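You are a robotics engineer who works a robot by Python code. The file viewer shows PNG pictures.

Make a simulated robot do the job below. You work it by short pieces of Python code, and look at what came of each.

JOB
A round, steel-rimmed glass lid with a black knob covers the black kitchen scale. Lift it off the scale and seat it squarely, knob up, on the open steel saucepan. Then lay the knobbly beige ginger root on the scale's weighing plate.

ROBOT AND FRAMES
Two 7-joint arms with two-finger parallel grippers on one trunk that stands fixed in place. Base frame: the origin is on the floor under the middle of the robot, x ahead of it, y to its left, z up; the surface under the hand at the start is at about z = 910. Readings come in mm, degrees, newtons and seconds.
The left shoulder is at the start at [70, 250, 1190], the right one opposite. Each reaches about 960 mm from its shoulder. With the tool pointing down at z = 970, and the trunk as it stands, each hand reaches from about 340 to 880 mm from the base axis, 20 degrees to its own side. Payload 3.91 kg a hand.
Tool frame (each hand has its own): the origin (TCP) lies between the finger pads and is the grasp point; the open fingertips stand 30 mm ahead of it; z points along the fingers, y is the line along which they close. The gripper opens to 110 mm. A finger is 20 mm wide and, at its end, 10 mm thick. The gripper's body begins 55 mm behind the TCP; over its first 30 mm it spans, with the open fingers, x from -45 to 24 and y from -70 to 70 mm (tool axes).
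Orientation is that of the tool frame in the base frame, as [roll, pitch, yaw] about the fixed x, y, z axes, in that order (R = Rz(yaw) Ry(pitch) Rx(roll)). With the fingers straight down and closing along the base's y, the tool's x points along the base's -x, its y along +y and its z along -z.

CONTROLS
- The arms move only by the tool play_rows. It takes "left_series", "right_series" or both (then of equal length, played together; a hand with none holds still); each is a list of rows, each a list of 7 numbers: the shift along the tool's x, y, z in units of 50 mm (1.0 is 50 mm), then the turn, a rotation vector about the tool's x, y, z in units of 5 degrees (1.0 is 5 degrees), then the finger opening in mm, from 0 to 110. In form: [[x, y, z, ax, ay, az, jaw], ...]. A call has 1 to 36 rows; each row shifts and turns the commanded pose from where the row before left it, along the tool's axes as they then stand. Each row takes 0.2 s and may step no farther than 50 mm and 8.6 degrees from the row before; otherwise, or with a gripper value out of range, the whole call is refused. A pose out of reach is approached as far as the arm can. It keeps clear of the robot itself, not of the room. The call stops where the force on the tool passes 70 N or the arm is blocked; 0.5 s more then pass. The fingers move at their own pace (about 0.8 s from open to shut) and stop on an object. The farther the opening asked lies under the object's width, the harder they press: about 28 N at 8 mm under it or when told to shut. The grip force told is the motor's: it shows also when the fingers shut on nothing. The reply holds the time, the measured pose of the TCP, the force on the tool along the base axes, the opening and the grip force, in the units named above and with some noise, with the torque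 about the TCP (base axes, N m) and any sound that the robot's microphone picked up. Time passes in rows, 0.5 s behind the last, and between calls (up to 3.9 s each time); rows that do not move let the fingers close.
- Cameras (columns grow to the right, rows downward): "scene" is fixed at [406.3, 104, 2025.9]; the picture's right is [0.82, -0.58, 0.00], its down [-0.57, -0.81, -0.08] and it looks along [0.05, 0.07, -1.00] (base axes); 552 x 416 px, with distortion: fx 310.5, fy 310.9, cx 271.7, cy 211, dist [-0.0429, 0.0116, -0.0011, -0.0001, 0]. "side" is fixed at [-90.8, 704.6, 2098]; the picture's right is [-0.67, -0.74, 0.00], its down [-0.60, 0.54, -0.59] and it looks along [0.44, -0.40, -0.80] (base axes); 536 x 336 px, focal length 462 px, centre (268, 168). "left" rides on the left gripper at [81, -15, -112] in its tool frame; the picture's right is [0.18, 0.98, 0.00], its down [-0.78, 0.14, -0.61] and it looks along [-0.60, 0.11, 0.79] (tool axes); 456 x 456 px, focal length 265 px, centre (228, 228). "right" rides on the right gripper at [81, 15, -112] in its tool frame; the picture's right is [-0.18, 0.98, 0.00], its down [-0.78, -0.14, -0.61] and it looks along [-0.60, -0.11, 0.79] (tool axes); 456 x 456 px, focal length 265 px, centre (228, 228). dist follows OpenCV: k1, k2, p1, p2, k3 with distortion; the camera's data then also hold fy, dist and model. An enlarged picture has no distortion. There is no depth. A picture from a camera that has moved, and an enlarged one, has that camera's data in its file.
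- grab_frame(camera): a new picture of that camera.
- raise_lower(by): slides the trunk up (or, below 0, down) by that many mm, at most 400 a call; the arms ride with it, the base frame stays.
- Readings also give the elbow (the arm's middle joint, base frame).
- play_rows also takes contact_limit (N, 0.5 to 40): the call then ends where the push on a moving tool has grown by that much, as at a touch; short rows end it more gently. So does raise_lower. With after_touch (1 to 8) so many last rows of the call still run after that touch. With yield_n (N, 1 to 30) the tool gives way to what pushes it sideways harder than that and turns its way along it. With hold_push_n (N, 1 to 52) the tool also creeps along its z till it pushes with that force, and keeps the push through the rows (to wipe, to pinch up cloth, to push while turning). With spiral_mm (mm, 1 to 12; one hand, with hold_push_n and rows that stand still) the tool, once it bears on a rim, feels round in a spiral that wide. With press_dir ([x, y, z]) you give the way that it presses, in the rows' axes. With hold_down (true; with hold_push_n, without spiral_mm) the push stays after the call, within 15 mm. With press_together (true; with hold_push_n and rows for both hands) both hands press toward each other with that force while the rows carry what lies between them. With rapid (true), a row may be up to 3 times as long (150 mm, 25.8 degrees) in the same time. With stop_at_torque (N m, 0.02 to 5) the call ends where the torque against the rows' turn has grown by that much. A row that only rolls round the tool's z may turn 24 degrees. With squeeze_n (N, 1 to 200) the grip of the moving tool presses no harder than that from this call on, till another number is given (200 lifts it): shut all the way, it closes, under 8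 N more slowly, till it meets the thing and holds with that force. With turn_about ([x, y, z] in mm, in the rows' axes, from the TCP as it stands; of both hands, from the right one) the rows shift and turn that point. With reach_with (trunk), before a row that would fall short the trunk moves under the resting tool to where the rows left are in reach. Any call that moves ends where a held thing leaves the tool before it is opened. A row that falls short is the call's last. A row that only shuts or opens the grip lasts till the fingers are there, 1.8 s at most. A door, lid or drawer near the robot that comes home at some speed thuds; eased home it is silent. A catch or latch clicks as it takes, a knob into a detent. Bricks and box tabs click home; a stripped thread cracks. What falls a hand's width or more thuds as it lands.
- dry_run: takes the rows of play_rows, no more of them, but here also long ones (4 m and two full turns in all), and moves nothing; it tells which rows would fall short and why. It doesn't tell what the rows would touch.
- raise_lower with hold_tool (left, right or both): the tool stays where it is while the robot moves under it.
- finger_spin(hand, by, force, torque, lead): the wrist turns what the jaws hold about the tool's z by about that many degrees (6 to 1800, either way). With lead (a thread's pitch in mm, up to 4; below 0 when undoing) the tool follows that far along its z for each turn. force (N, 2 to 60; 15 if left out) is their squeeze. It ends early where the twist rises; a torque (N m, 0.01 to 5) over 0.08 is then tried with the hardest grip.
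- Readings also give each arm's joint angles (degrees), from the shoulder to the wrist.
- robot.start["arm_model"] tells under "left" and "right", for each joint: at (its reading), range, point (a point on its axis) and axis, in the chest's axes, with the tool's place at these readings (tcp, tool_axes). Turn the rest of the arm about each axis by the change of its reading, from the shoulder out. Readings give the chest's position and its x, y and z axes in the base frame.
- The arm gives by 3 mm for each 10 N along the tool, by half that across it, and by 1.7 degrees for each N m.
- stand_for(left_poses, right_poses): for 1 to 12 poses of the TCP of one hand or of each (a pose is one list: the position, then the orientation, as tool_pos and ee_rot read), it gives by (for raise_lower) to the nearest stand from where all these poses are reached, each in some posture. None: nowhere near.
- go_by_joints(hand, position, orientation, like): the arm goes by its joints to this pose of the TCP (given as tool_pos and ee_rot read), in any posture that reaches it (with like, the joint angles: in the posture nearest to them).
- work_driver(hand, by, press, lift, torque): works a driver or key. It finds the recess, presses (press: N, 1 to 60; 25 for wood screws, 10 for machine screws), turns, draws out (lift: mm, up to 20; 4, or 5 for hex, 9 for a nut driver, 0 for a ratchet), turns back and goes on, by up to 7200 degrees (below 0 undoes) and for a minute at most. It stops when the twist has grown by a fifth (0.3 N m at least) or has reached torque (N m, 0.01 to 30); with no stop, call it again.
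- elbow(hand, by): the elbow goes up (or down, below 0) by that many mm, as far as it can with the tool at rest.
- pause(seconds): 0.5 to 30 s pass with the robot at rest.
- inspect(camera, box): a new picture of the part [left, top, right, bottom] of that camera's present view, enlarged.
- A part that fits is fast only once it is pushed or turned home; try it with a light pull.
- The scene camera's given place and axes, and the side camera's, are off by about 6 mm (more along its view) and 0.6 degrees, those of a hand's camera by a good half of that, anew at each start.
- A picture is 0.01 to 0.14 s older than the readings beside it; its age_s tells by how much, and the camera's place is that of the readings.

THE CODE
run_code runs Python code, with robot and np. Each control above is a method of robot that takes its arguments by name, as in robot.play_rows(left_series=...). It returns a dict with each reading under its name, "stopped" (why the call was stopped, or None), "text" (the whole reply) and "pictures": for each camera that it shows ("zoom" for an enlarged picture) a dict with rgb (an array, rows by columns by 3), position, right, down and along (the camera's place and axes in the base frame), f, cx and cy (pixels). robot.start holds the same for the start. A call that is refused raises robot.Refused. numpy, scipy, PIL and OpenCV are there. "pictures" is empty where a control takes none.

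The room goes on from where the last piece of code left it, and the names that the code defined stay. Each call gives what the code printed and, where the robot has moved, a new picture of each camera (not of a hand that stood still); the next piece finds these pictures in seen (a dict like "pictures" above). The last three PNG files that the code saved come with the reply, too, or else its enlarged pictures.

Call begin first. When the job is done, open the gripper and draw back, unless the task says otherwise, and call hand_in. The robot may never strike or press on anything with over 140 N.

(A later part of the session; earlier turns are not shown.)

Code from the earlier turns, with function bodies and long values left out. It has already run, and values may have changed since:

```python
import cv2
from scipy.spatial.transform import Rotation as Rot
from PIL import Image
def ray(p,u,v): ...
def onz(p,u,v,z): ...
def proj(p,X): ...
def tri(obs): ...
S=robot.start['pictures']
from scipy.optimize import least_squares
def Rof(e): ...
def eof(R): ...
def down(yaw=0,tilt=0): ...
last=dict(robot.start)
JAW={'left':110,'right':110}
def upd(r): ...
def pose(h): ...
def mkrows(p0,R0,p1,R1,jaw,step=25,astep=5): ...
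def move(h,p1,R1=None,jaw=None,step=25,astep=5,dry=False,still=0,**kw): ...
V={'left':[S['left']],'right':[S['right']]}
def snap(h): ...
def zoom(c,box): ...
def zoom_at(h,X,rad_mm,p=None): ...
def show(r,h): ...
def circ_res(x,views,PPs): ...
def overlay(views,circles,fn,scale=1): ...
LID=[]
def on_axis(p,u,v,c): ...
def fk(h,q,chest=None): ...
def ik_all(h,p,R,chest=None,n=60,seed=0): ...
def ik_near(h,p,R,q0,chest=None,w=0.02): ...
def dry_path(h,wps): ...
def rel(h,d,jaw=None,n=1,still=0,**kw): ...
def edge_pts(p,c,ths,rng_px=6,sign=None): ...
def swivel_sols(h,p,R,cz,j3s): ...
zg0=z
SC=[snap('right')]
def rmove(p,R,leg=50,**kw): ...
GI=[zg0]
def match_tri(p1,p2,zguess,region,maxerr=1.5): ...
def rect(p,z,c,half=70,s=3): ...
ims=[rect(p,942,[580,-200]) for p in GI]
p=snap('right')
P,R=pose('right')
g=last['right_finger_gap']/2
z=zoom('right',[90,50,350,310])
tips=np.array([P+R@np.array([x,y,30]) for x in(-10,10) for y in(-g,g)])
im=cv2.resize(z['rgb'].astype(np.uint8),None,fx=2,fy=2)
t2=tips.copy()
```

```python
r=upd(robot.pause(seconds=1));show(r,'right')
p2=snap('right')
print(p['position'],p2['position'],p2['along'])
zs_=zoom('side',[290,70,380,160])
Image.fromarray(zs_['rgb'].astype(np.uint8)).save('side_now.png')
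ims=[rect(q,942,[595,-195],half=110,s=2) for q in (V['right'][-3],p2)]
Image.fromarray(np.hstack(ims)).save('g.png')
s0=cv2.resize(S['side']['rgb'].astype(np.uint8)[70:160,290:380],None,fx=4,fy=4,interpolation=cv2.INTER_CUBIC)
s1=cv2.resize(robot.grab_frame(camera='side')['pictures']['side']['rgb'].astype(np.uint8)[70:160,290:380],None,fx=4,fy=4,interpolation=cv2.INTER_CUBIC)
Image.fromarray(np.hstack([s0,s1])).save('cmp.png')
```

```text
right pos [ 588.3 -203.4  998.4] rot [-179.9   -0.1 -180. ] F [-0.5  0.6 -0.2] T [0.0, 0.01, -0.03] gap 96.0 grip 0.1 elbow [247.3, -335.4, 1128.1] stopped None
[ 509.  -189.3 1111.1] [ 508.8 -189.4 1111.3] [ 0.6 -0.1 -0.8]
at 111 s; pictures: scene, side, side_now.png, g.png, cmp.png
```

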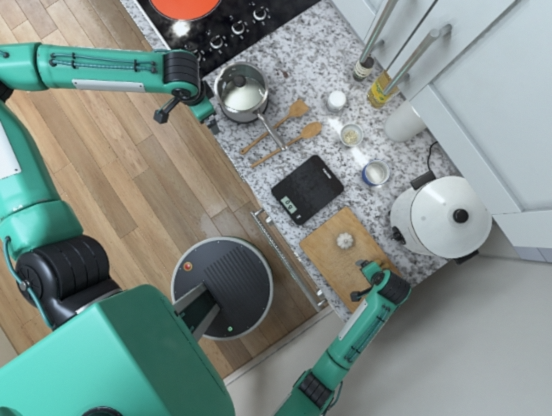

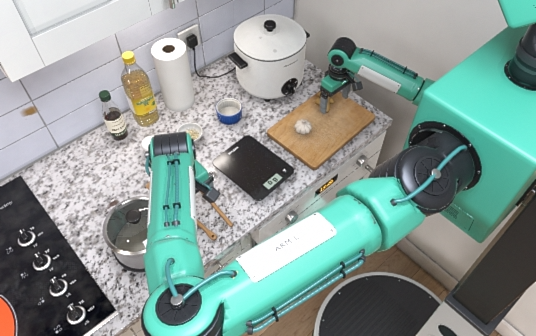

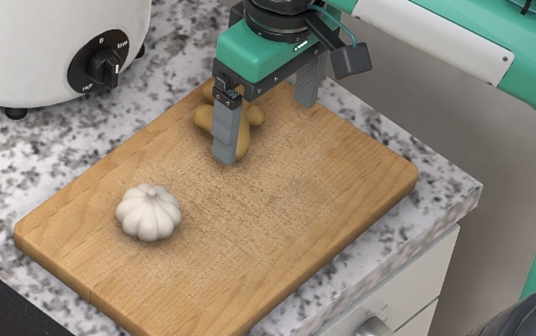

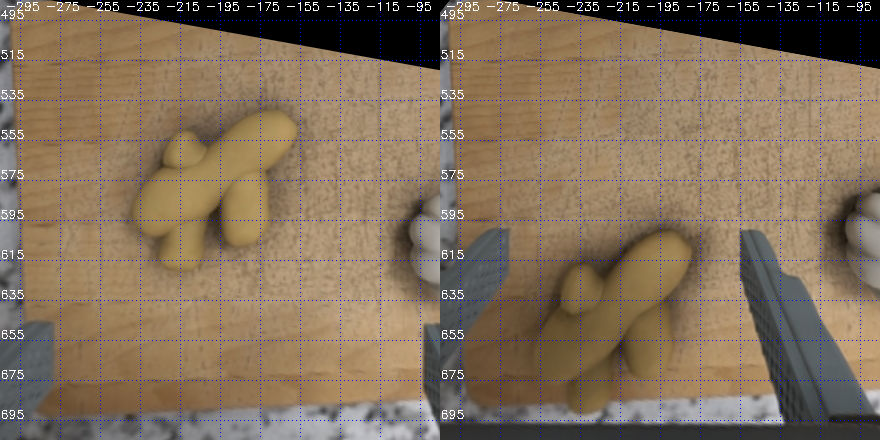

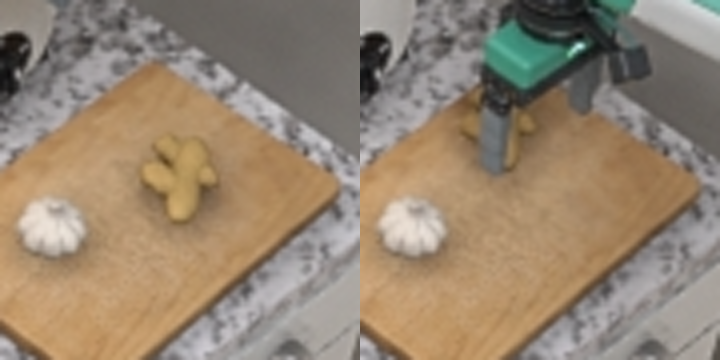

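```python
print('cooker knob',tri([(S['right'],160,200),(S['side'],290,88),(S['scene'],394,233)]))
print('cooker lid knob',tri([(S['side'],270,25),(S['scene'],460,215)]))
rmove([590,-205,1050],down(0))
GJ=[zoom_at('right',[642,-218,942],70)]
r=upd(robot.pause(seconds=3))
GJ.append(zoom_at('right',[642,-218,942],70))
rmove([625,-170,1055],down(0))
GJ.append(zoom_at('right',[642,-218,942],70))
rmove([630,-225,1050],down(0))
GJ.append(zoom_at('right',[642,-218,942],70))
ims=[rect(q,942,[640,-220]) for q in GJ]
Image.fromarray(np.vstack([np.hstack(ims[:2]),np.hstack(ims[2:])])).save('g.png')
```

```text
cooker knob (array([ 741.7, -142.3,  973.2]), [13.8, 9.9, 20.0])
cooker lid knob (array([ 873.3, -163.5, 1149.1]), [11.2, 11.2])
right pos [ 591.  -205.1 1025.5] rot [-179.9   -0.1 -179.9] F [ 0.  -1.1 -0.6] T [-0.01, 0.01, -0.01] gap 96.0 grip 0.1 elbow [254.4, -339.1, 1133.6] stopped None
right pos [ 587.9 -206.3 1048.6] rot [ 179.6    0.1 -180. ] F [-0.4  0.4 -0.8] T [0.0, 0.02, -0.03] gap 96.0 grip 0.1 elbow [253.6, -339.6, 1137.4] stopped None
right pos [ 604.9 -187.7 1051.8] rot [-179.9    0.4 -179.9] F [ 0.9 -0.3  0. ] T [0.01, 0.0, 0.0] gap 96.0 grip 0.1 elbow [270.2, -328.1, 1138.5] stopped None
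right pos [ 627.9 -169.4 1055.1] rot [ 179.8   -0.1 -180. ] F [-0.1 -0.4  1. ] T [0.0, 0.02, 0.0] gap 96.0 grip 0.1 elbow [292.2, -307.4, 1150.4] stopped None
right pos [ 626.3 -197.4 1051.5] rot [ 179.8   -0.1 -179.9] F [ 0.7 -0.3 -0.1] T [0.01, -0.01, 0.01] gap 96.0 grip 0.1 elbow [285.7, -322.3, 1149.3] stopped None
right pos [ 632.2 -223.3 1051.3] rot [179.9  -0.1 179.5] F [-0.7 -0.3 -0.3] T [0.01, -0.02, -0.02] gap 96.0 grip 0.0 elbow [288.2, -340.9, 1153.5] stopped None
at 120 s; pictures: scene, right, side, g.png
```

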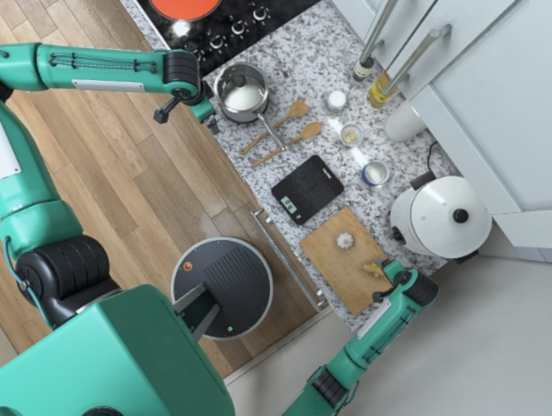

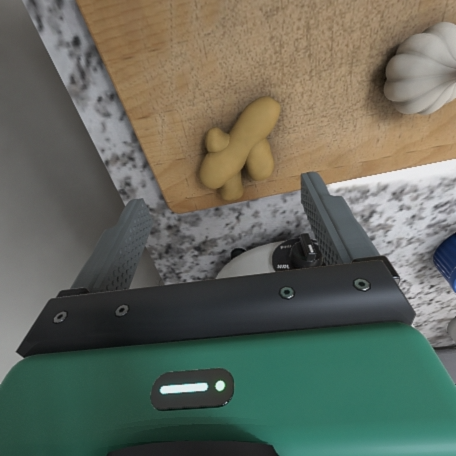

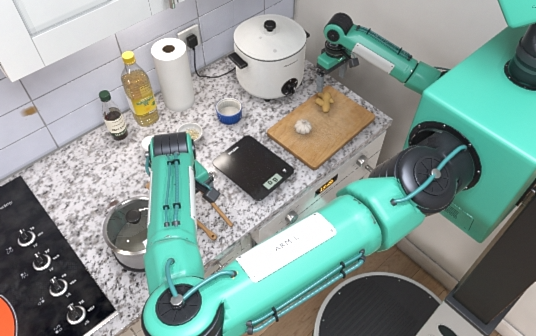

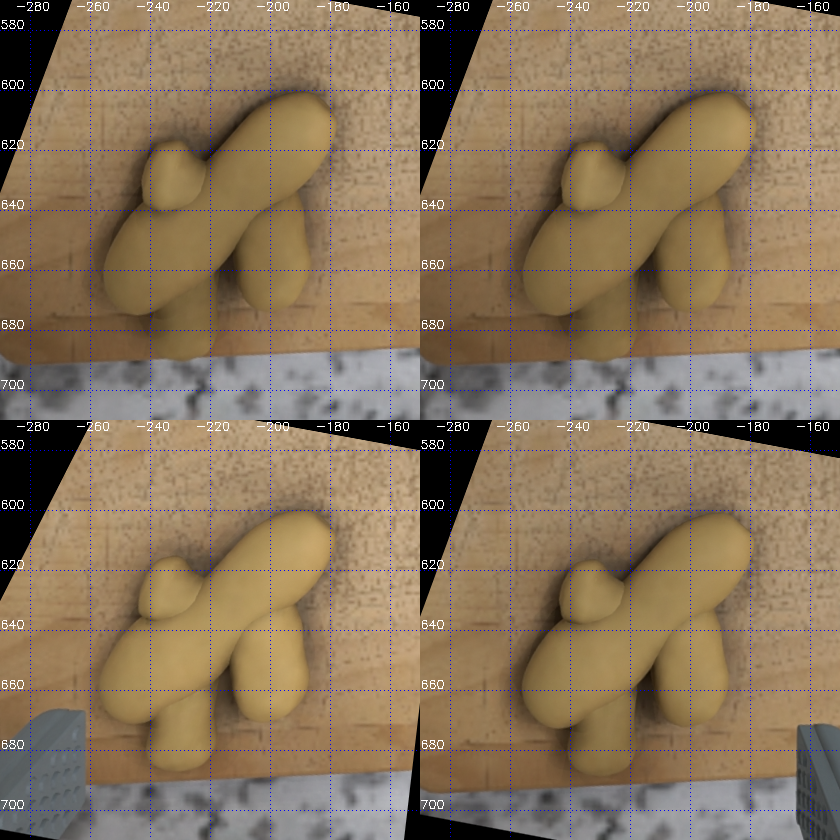

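```python
seen_t=np.array([[222,605],[741,535],[186,520],[739,432]])/2
def shifted(p,d):
    q=dict(p);q['position']=np.array(p['position'])+d;return q
print(proj(z,tips)*2)
s=least_squares(lambda d:(proj(shifted(z,np.array([d[0],d[1],d[2]])),tips)-seen_t).ravel(),[0,0,0.]);print(s.x,s.fun)
dcam=s.x
for q in GJ[1:]:
    a=onz(q,*proj(GJ[3],[[657,-256,942]])[0],942)
A=onz(shifted(GJ[2],dcam),*proj(GJ[2],[[656,-256,942]])[0],942+dcam[2]);B=onz(shifted(GJ[2],dcam),*proj(GJ[2],[[650,-188,942]])[0],942+dcam[2])
print(A,B,(A+B)/2)
print('cooker knob (right cam)',tri([(shifted(S['right'],dcam),160,200),(shifted(V['right'][-1],dcam),306,250)]))
gc=(A+B)/2
rmove([gc[0]-1,gc[1],1030],down(6))
rmove([gc[0]-1,gc[1],995],down(6))
p=snap('right')
P,R=pose('right');g=last['right_finger_gap']/2
z2=shifted(zoom('right',[90,50,350,310]),dcam)
tp=np.array([P+R@np.array([x,y,30]) for x in(-10,10) for y in(-g,g)])
im=cv2.resize(z2['rgb'].astype(np.uint8),None,fx=2,fy=2)
for u,v in proj(z2,tp): cv2.circle(im,(int(2*u),int(2*v)),3,(255,0,0),-1)
for yy in np.arange(-48,49,4):
    for xx in (-10,10):
        X=P+R@np.array([xx,yy,0]);X[2]=942+dcam[2]
        u,v=proj(z2,X)[0];cv2.circle(im,(int(2*u),int(2*v)),2,(0,0,255),-1)
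Image.fromarray(im).save('k.png')
```

```text
[[243.8 573. ]
 [767.1 492.7]
 [205.2 479.8]
 [767.8 386.5]]
[-5.7  5.3 -2.6] [ 1.2  2.2 -0.4 -1.3 -0.6  0.  -0.1 -0.7]
[ 650.3 -250.7  939.4] [ 644.3 -182.7  939.4] [ 647.3 -216.7  939.4]
cooker knob (right cam) (array([ 744. , -158.1,  956.7]), [1.6, 1.6])
right pos [ 645.5 -217.9 1030.9] rot [-179.5    0.1 -174. ] F [-0.7 -0.9 -0.3] T [0.01, -0.03, -0.02] gap 96.0 grip 0.1 elbow [297.9, -335.2, 1160.6] stopped None
right pos [ 645.2 -216.7  993.4] rot [ 179.7   -0.1 -174. ] F [ 0.1 -0.3 -0.1] T [0.03, 0.01, 0.03] gap 96.0 grip 0.0 elbow [291.5, -331.2, 1153.5] stopped None
at 122 s; pictures: scene, right, side, k.png
```

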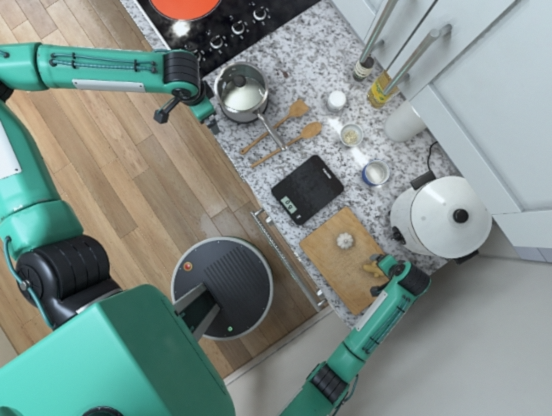

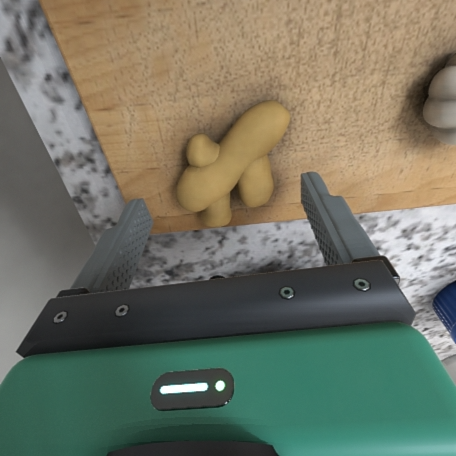

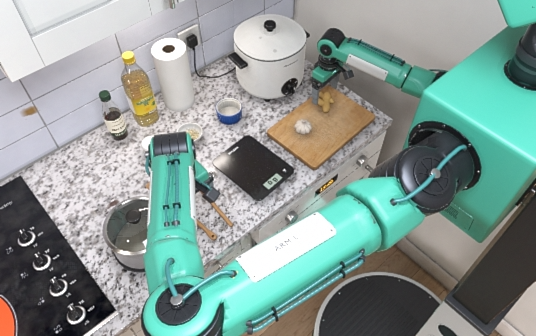

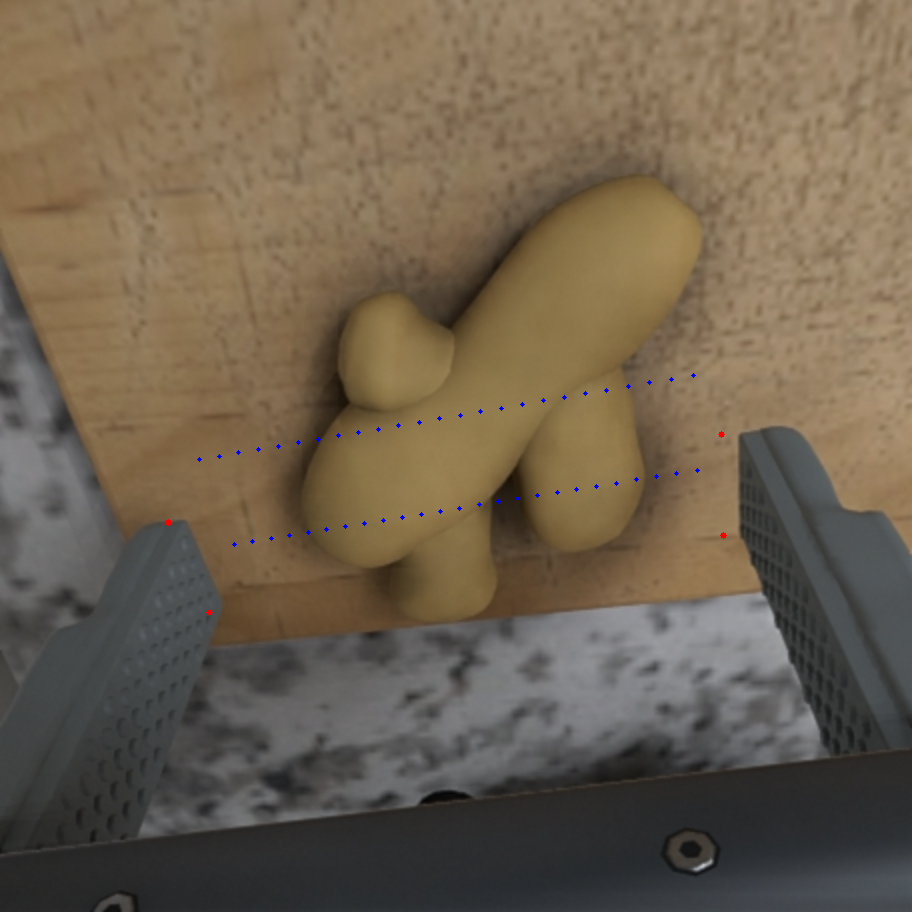

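```python
rel('right',[4,0,0],still=2)
r=rel('right',[0,0,-42],n=21,contact_limit=3)
r=upd(robot.pause(seconds=0.8));show(r,'right')
z2=zoom('right',[90,90,350,350])
z3=zoom('side',[290,60,380,150])
```

```text
right pos [ 649.7 -217.4  993.9] rot [ 179.7   -0.1 -173.9] F [-0.2 -0.3 -0.1] T [0.01, 0.01, -0.02] gap 96.0 grip 0.1 elbow [293.3, -328.3, 1156.4] stopped None
right pos [ 651.1 -218.3  961.3] rot [ 179.8   -0.1 -173.9] F [ 1.5 -0.4 -0.2] T [0.0, -0.04, -0.01] gap 96.0 grip 0.0 elbow [291.7, -323.2, 1154.5] stopped stopped in row 19 (right hand): the force on the tool changed by as much as was asked; the commanded pose now lies on the row's line, as far along as the tool got
    stopped in row 19 (right hand): the force on the tool changed by as much as was asked; the commanded pose now lies on the row's line, as far along as the tool got
right pos [ 650.8 -218.4  961.4] rot [ 179.7   -0.1 -174. ] F [-0.2  0.4 -0.4] T [-0.01, -0.01, -0.02] gap 96.0 grip 0.0 elbow [291.7, -323.2, 1154.5] stopped None
at 127 s; pictures: scene, right, side, 188_zoom.png, 189_zoom.png
```

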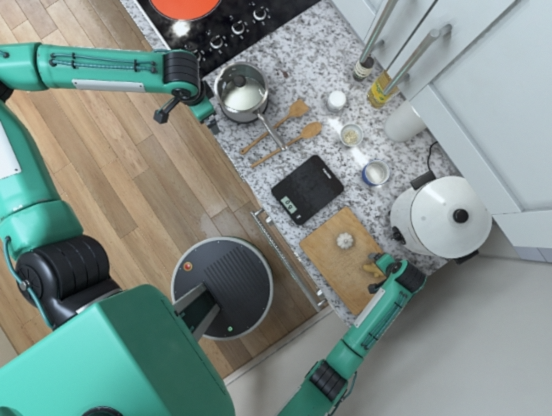

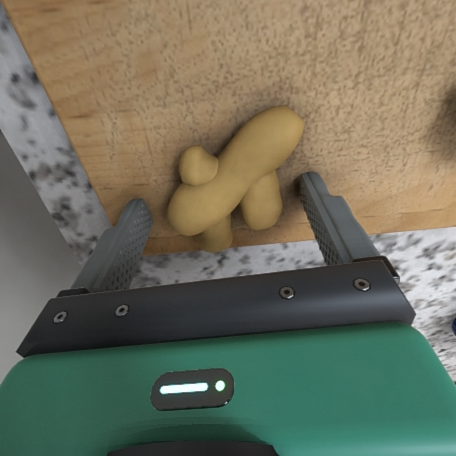

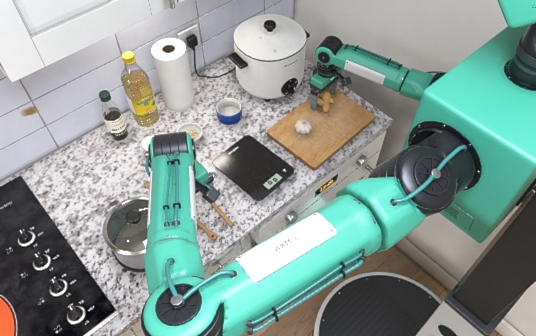

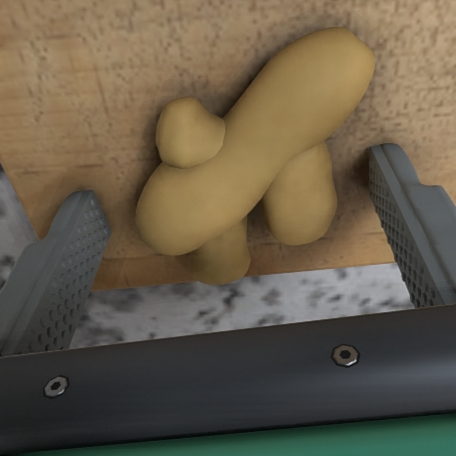

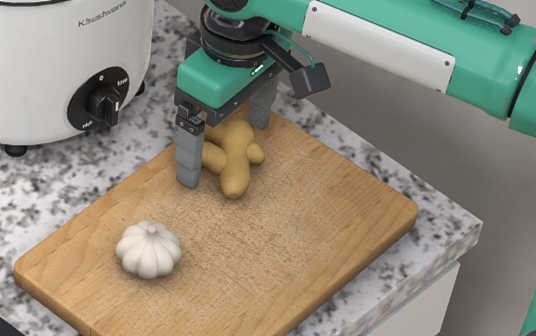

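```python
rel('right',[-2,-0.5,1.5],still=2)
rel('right',[0,0,0],jaw=80,still=2)
rel('right',[0,0,0],jaw=0,still=4,squeeze_n=22)
gp=pose('right')
za=zoom('right',[90,90,350,350])
rel('right',[0,0,25],n=5,still=5)
zb=zoom('right',[90,90,350,350])
z3=zoom('side',[290,60,380,150])
```

```text
right pos [ 650.  -216.9  964.2] rot [ 179.7   -0.1 -173.9] F [-0.2 -0.3 -0.8] T [0.03, -0.01, 0.04] gap 96.0 grip 0.0 elbow [290.8, -323.9, 1153.5] stopped None
right pos [ 649.3 -216.8  963. ] rot [ 179.8   -0.2 -173.9] F [-0.1 -0.1 -0.3] T [0.0, 0.01, 0.01] gap 80.0 grip 0.1 elbow [290.8, -323.9, 1153.5] stopped None
right pos [ 649.5 -217.1  963.2] rot [ 179.9   -0.3 -173.9] F [0.3 0.2 0.5] T [0.02, -0.03, 0.02] gap 65.4 grip 20.9 elbow [290.5, -324.9, 1154.0] stopped None
right pos [ 647.7 -218.5  988.4] rot [ 179.9   -0.3 -173.9] F [ 1.1 -1.1 -0.1] T [0.0, -0.02, -0.01] gap 65.4 grip 20.6 elbow [293.1, -327.8, 1154.4] stopped None
at 133 s; pictures: scene, right, side, 194_zoom.png, 196_zoom.png, 197_zoom.png
```

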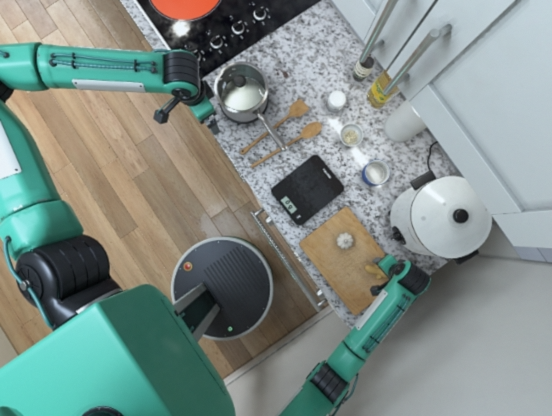

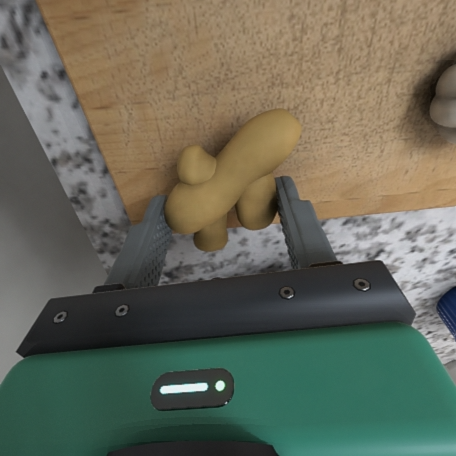

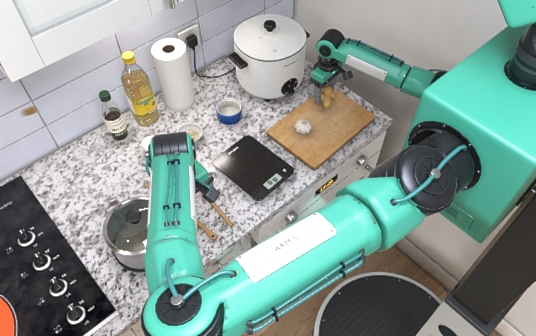

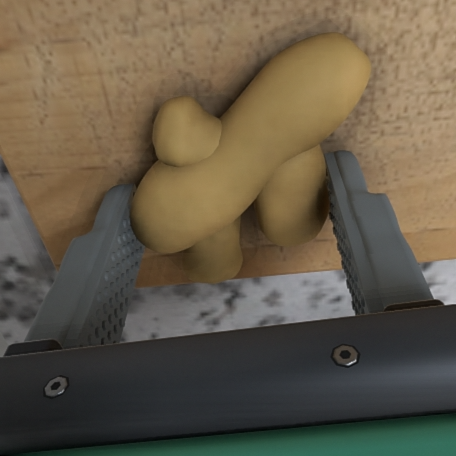

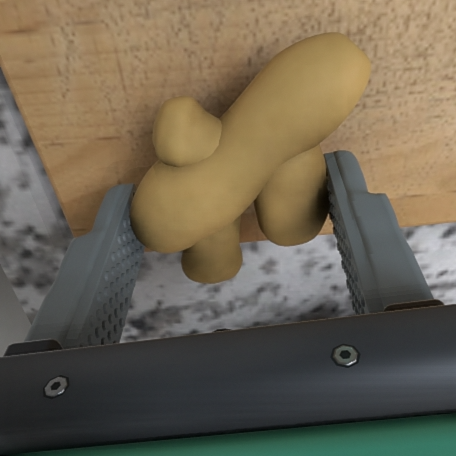

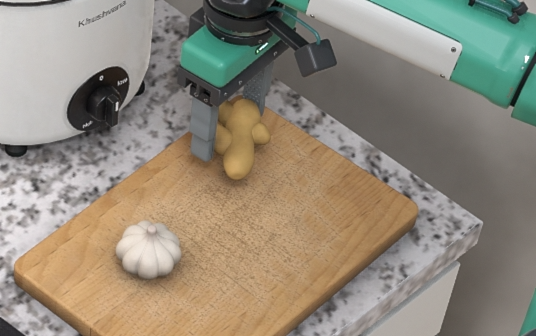

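```python
dry_path('right',[([620,-210,1055],down(6)),([615,0,1055],down(6)),([627,146,1045],down(6)),([627,146,960],down(6))])
rmove([620,-210,1055],down(6),leg=80)
rmove([615,0,1055],down(6),leg=110)
rmove([627,146,1045],down(6),leg=160)
print(last['right_joint angles'])
rmove([627,146,995],down(6),leg=60)
z3=zoom('side',[200,110,310,210])
```

```text
12 every row is in reach
right pos [ 623.8 -209.8 1056.3] rot [ 179.9   -0.2 -173.9] F [ 0.2 -0.2 -1.4] T [0.02, -0.05, 0.0] gap 65.4 grip 20.1 elbow [281.5, -338.8, 1151.4] stopped None
right pos [ 614.8 -103.  1055.5] rot [-179.9    0.5 -174. ] F [-0.4  0.1 -0.9] T [-0.05, -0.01, 0.0] gap 65.4 grip 20.7 elbow [293.5, -275.2, 1147.6] stopped None
right pos [ 618.4   -1.5 1053.6] rot [-180.    0. -174.] F [ 0.4  0.6 -1.6] T [0.0, -0.01, -0.04] gap 65.4 grip 20.5 elbow [309.8, -203.8, 1163.9] stopped None
right pos [ 624.2  145.2 1045.8] rot [-180.    0. -174.] F [-1.1  0.4 -1.2] T [-0.02, -0.01, 0.03] gap 65.4 grip 20.8 elbow [355.1, -116.9, 1232.2] stopped None
[47.4, -17.2, -46.6, 48.7, 23.5, -93.4, 39.9]
right pos [627.3 145.9 994.9] rot [-180.    0. -174.] F [ 0.1  0.5 -0.5] T [0.03, -0.01, 0.0] gap 65.4 grip 20.5 elbow [360.3, -114.5, 1242.7] stopped None
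at 143 s; pictures: scene, right, side, 205_zoom.png
```

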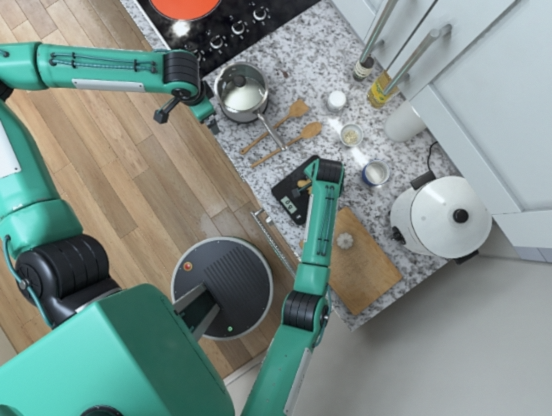

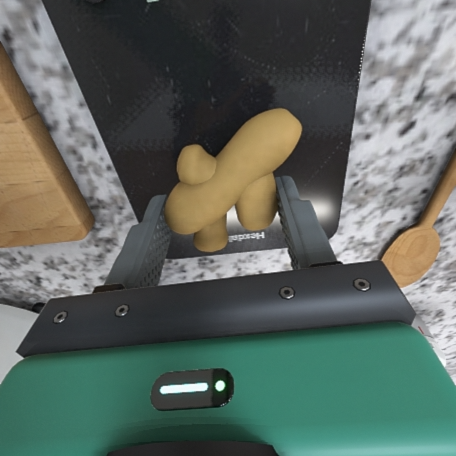

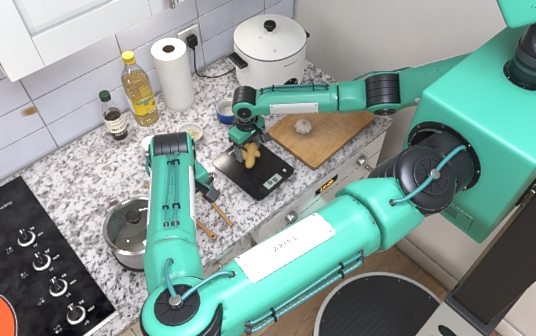

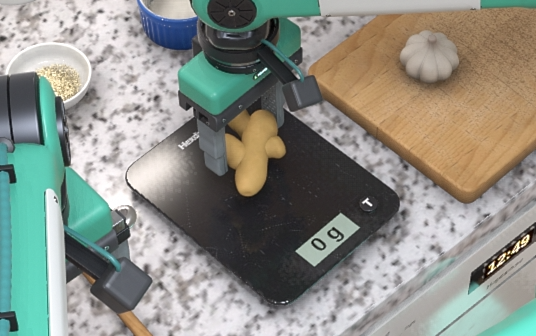

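```python
rel('right',[0,0,-18],n=4,still=1)
r=rel('right',[0,0,-22],n=18,contact_limit=2.5)
r=upd(robot.pause(seconds=1));show(r,'right')
z3=zoom('side',[200,110,310,210])
```

```text
right pos [628.6 146.8 975.7] rot [-180.    0. -174.] F [ 0.7 -0.1 -0.7] T [0.0, -0.01, 0.03] gap 65.4 grip 20.9 elbow [368.0, -108.6, 1249.2] stopped None
right pos [629.1 147.7 959.5] rot [-180.    0. -174.] F [ 0.  -0.1 -0.1] T [0.0, 0.02, -0.03] gap 65.4 grip 20.7 elbow [373.2, -103.9, 1260.3] stopped stopped in row 17 (right hand): the force on the tool changed by as much as was asked; the commanded pose now lies on the row's line, as far along as the tool got
    stopped in row 17 (right hand): the force on the tool changed by as much as was asked; the commanded pose now lies on the row's line, as far along as the tool got
right pos [628.9 147.6 959.6] rot [-180.    0. -174.] F [-0.2 -0.1 -0.8] T [0.0, -0.02, -0.02] gap 65.4 grip 20.2 elbow [373.2, -103.9, 1260.3] stopped None
at 149 s; pictures: scene, right, side, 210_zoom.png
```

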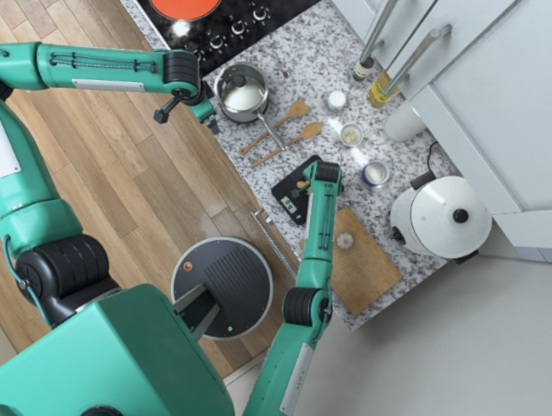

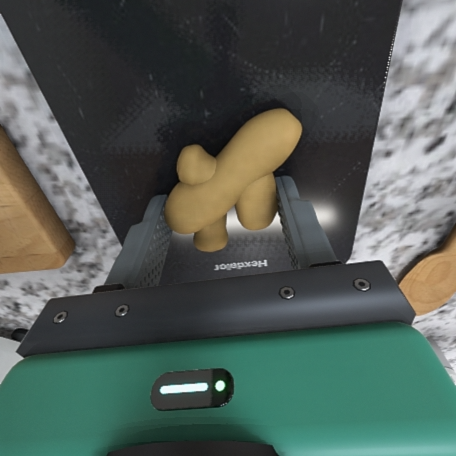

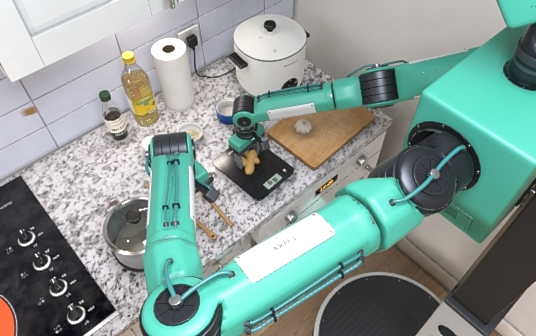

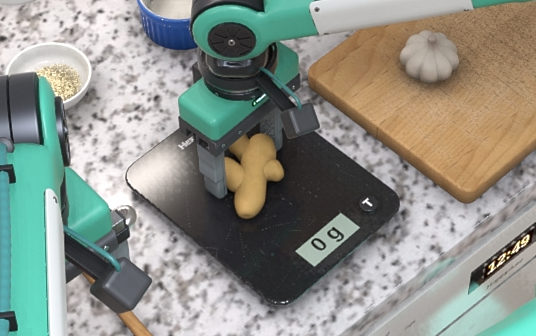

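```python
for i in range(5):
    r=rel('right',[0,0,-0.8],still=5)
    if r['right_contact_force'][2]>0.3: break
za=zoom('side',[200,110,310,210])
if r['right_contact_force'][2]>0.3:
    rel('right',[0,0,0],jaw=71,still=3)
    rel('right',[0,0,0],jaw=92,still=3)
    rel('right',[0,0,70],n=7,still=2)
    zb=zoom('side',[200,110,310,210])
```

```text
right pos [628.8 148.1 959.5] rot [-180.    0. -174.] F [ 0.1 -0.3  1.1] T [-0.01, 0.0, -0.01] gap 65.4 grip 20.6 elbow [374.7, -102.5, 1261.8] stopped None
right pos [628.6 148.5 959.1] rot [-179.9   -0.1 -174. ] F [ 0.2  0.6 -0.7] T [0.03, 0.0, 0.0] gap 71.4 grip 0.1 elbow [372.0, -101.7, 1261.5] stopped None
right pos [628.3 146.8 959.4] rot [ 179.9   -0.2 -174. ] F [0.3 0.8 0.9] T [0.0, -0.01, -0.02] gap 92.1 grip 0.0 elbow [370.6, -103.4, 1261.5] stopped None
right pos [ 627.5  147.2 1030.1] rot [ 179.9   -0.2 -174. ] F [ 0.5 -0.3 -0.1] T [-0.02, 0.0, 0.0] gap 92.1 grip 0.1 elbow [386.9, -135.3, 1262.1] stopped None
at 155 s; pictures: scene, right, side, 213_zoom.png, 217_zoom.png
```

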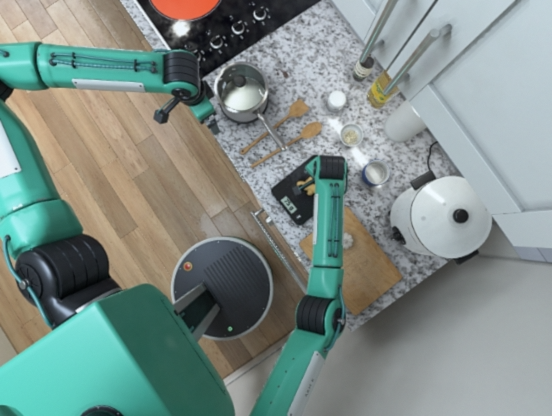

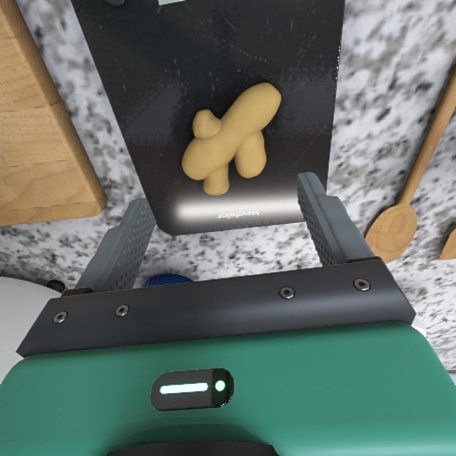

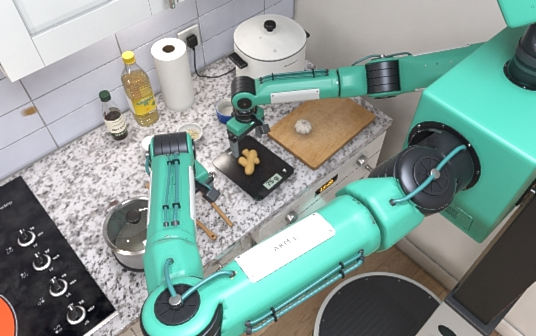

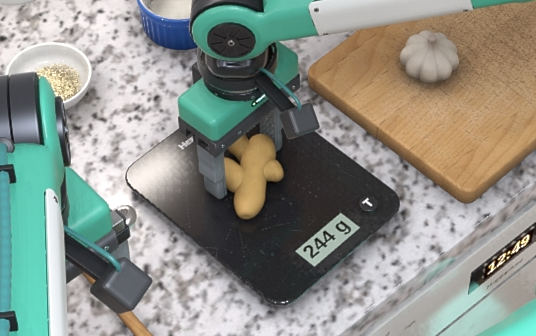

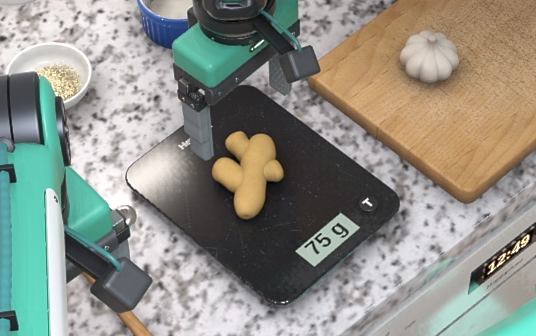

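```python
JAW['right']=110
rmove([615,110,1110],down(3),leg=100)
rmove([570,0,1150],down(0),leg=65)
r=upd(robot.pause(seconds=5));show(r,'right');show(r,'left')
f1=zoom('scene',[260,130,370,240]);f2=zoom('scene',[195,45,305,155])
f3=zoom_at('left',[600,551,1025],110)
f4=zoom('side',[200,110,310,210])
now=robot.grab_frame(camera='scene')['pictures']['scene']['rgb']
a=np.hstack([S['scene']['rgb'][:340,170:510],now[:340,170:510]]).astype(np.uint8)
Image.fromarray(cv2.resize(a,None,fx=2,fy=2,interpolation=cv2.INTER_CUBIC)).save('cmp.png')
Image.fromarray(np.hstack([f1['rgb'],f2['rgb']]).astype(np.uint8)).save('fin1.png')
Image.fromarray(np.hstack([np.rot90(f3['rgb'],2),cv2.resize(f4['rgb'],(727,456))]).astype(np.uint8)).save('fin2.png')
```

```text
right pos [ 616.1  110.4 1107.5] rot [-179.7   -0.1 -177. ] F [ 0.6 -0.4 -0.1] T [0.02, -0.02, 0.02] gap 110.0 grip 0.0 elbow [403.0, -194.5, 1262.2] stopped None
right pos [ 594.    53.2 1129.8] rot [-180.    -0.1 -178.7] F [0.2 0.8 0.9] T [0.0, 0.01, 0.01] gap 110.0 grip 0.1 elbow [392.2, -254.3, 1244.8] stopped None
right pos [ 568.3   -0.3 1151.1] rot [-179.8    0.1 -179.8] F [ 0.1  0.4 -0.6] T [-0.02, 0.0, 0.02] gap 110.0 grip 0.2 elbow [395.9, -321.5, 1257.0] stopped None
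right pos [ 568.    -0.4 1150.9] rot [-179.8    0.1 -179.8] F [-0.8  0.1 -1. ] T [0.0, -0.04, 0.03] gap 110.0 grip 0.1 elbow [391.2, -320.1, 1257.1] stopped None
left pos [ 441.5  468.8 1218.5] rot [-179.8   -0.2 -180. ] F [-0.7  0.2 -0.1] T [0.03, -0.02, 0.01] gap 110.0 grip 0.1 elbow [121.4, 647.8, 1492.1] stopped None
at 165 s; pictures: scene, right, side, cmp.png, fin1.png, fin2.png
```

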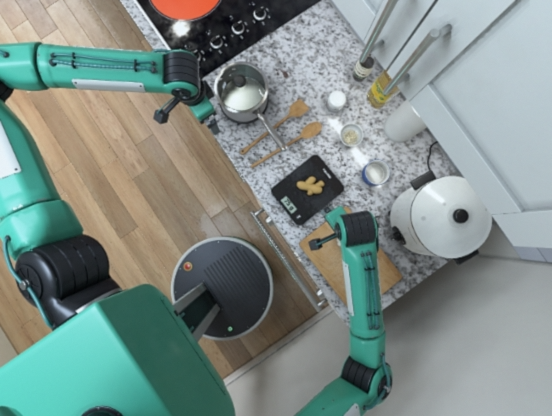

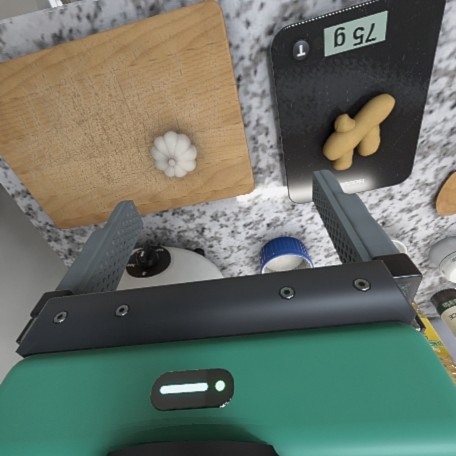

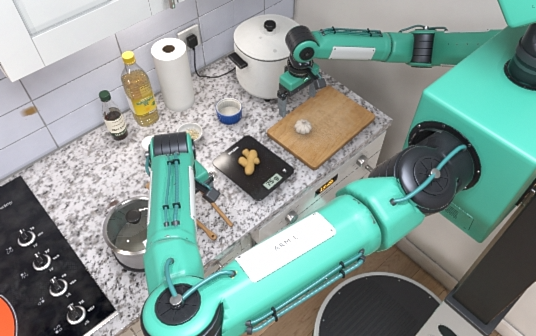

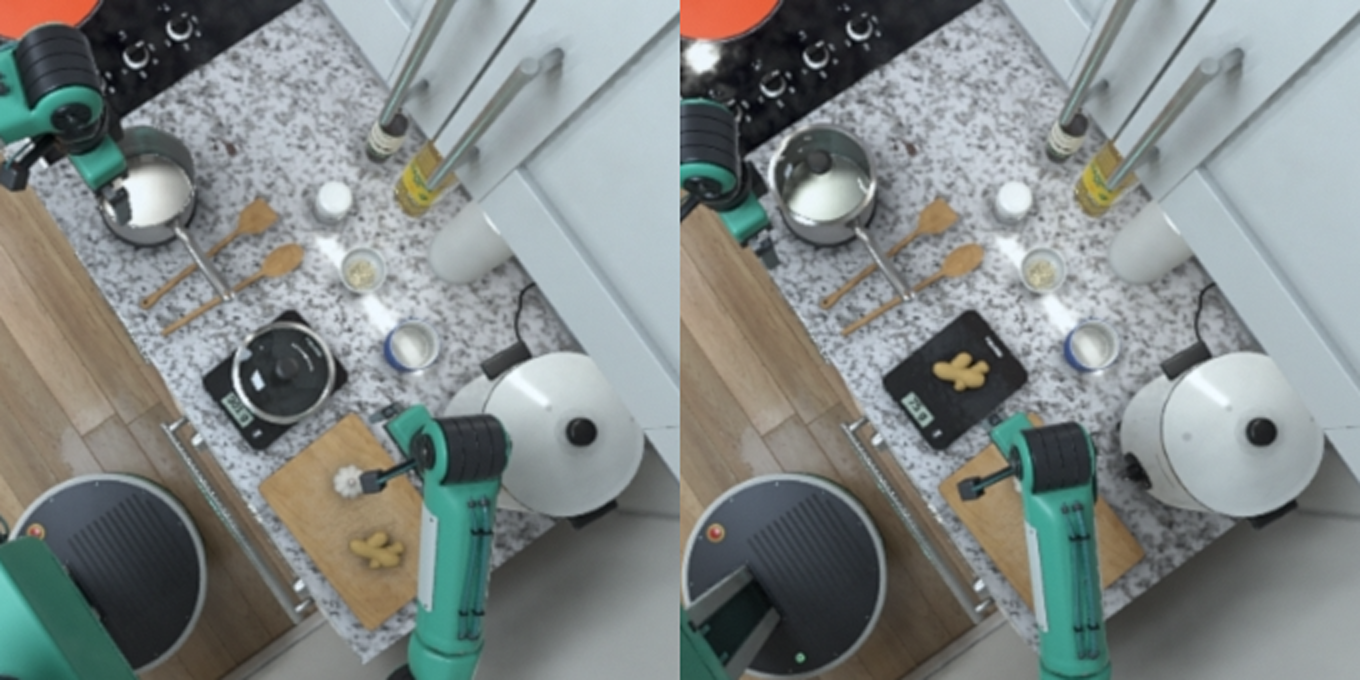

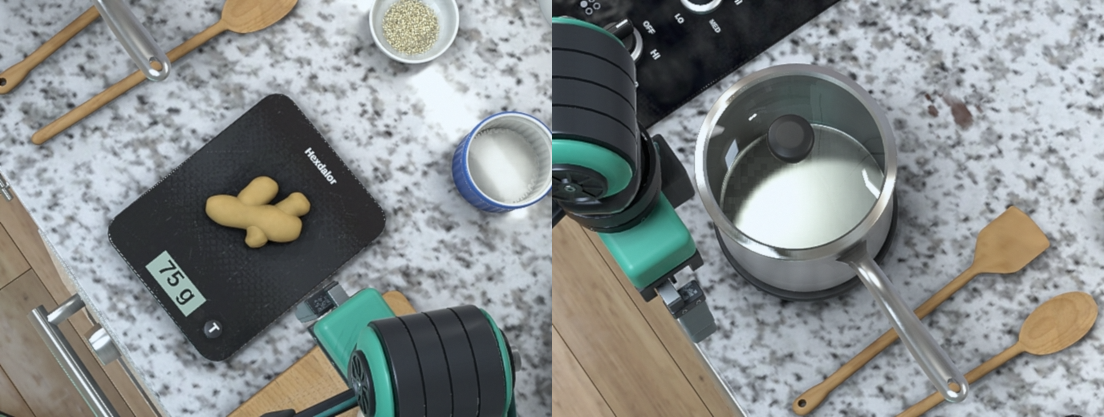

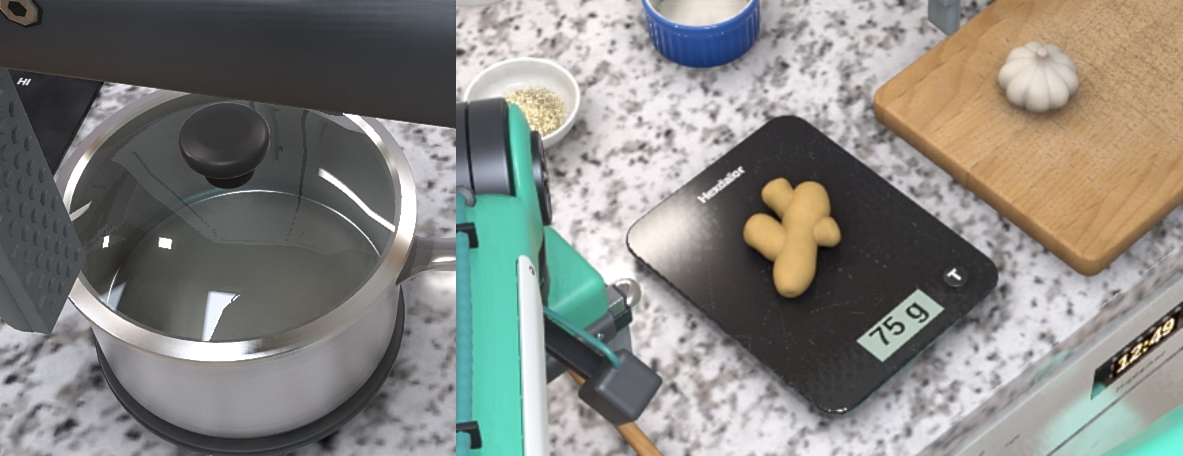

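Request:
hand_in()

```text
Handed in.
```

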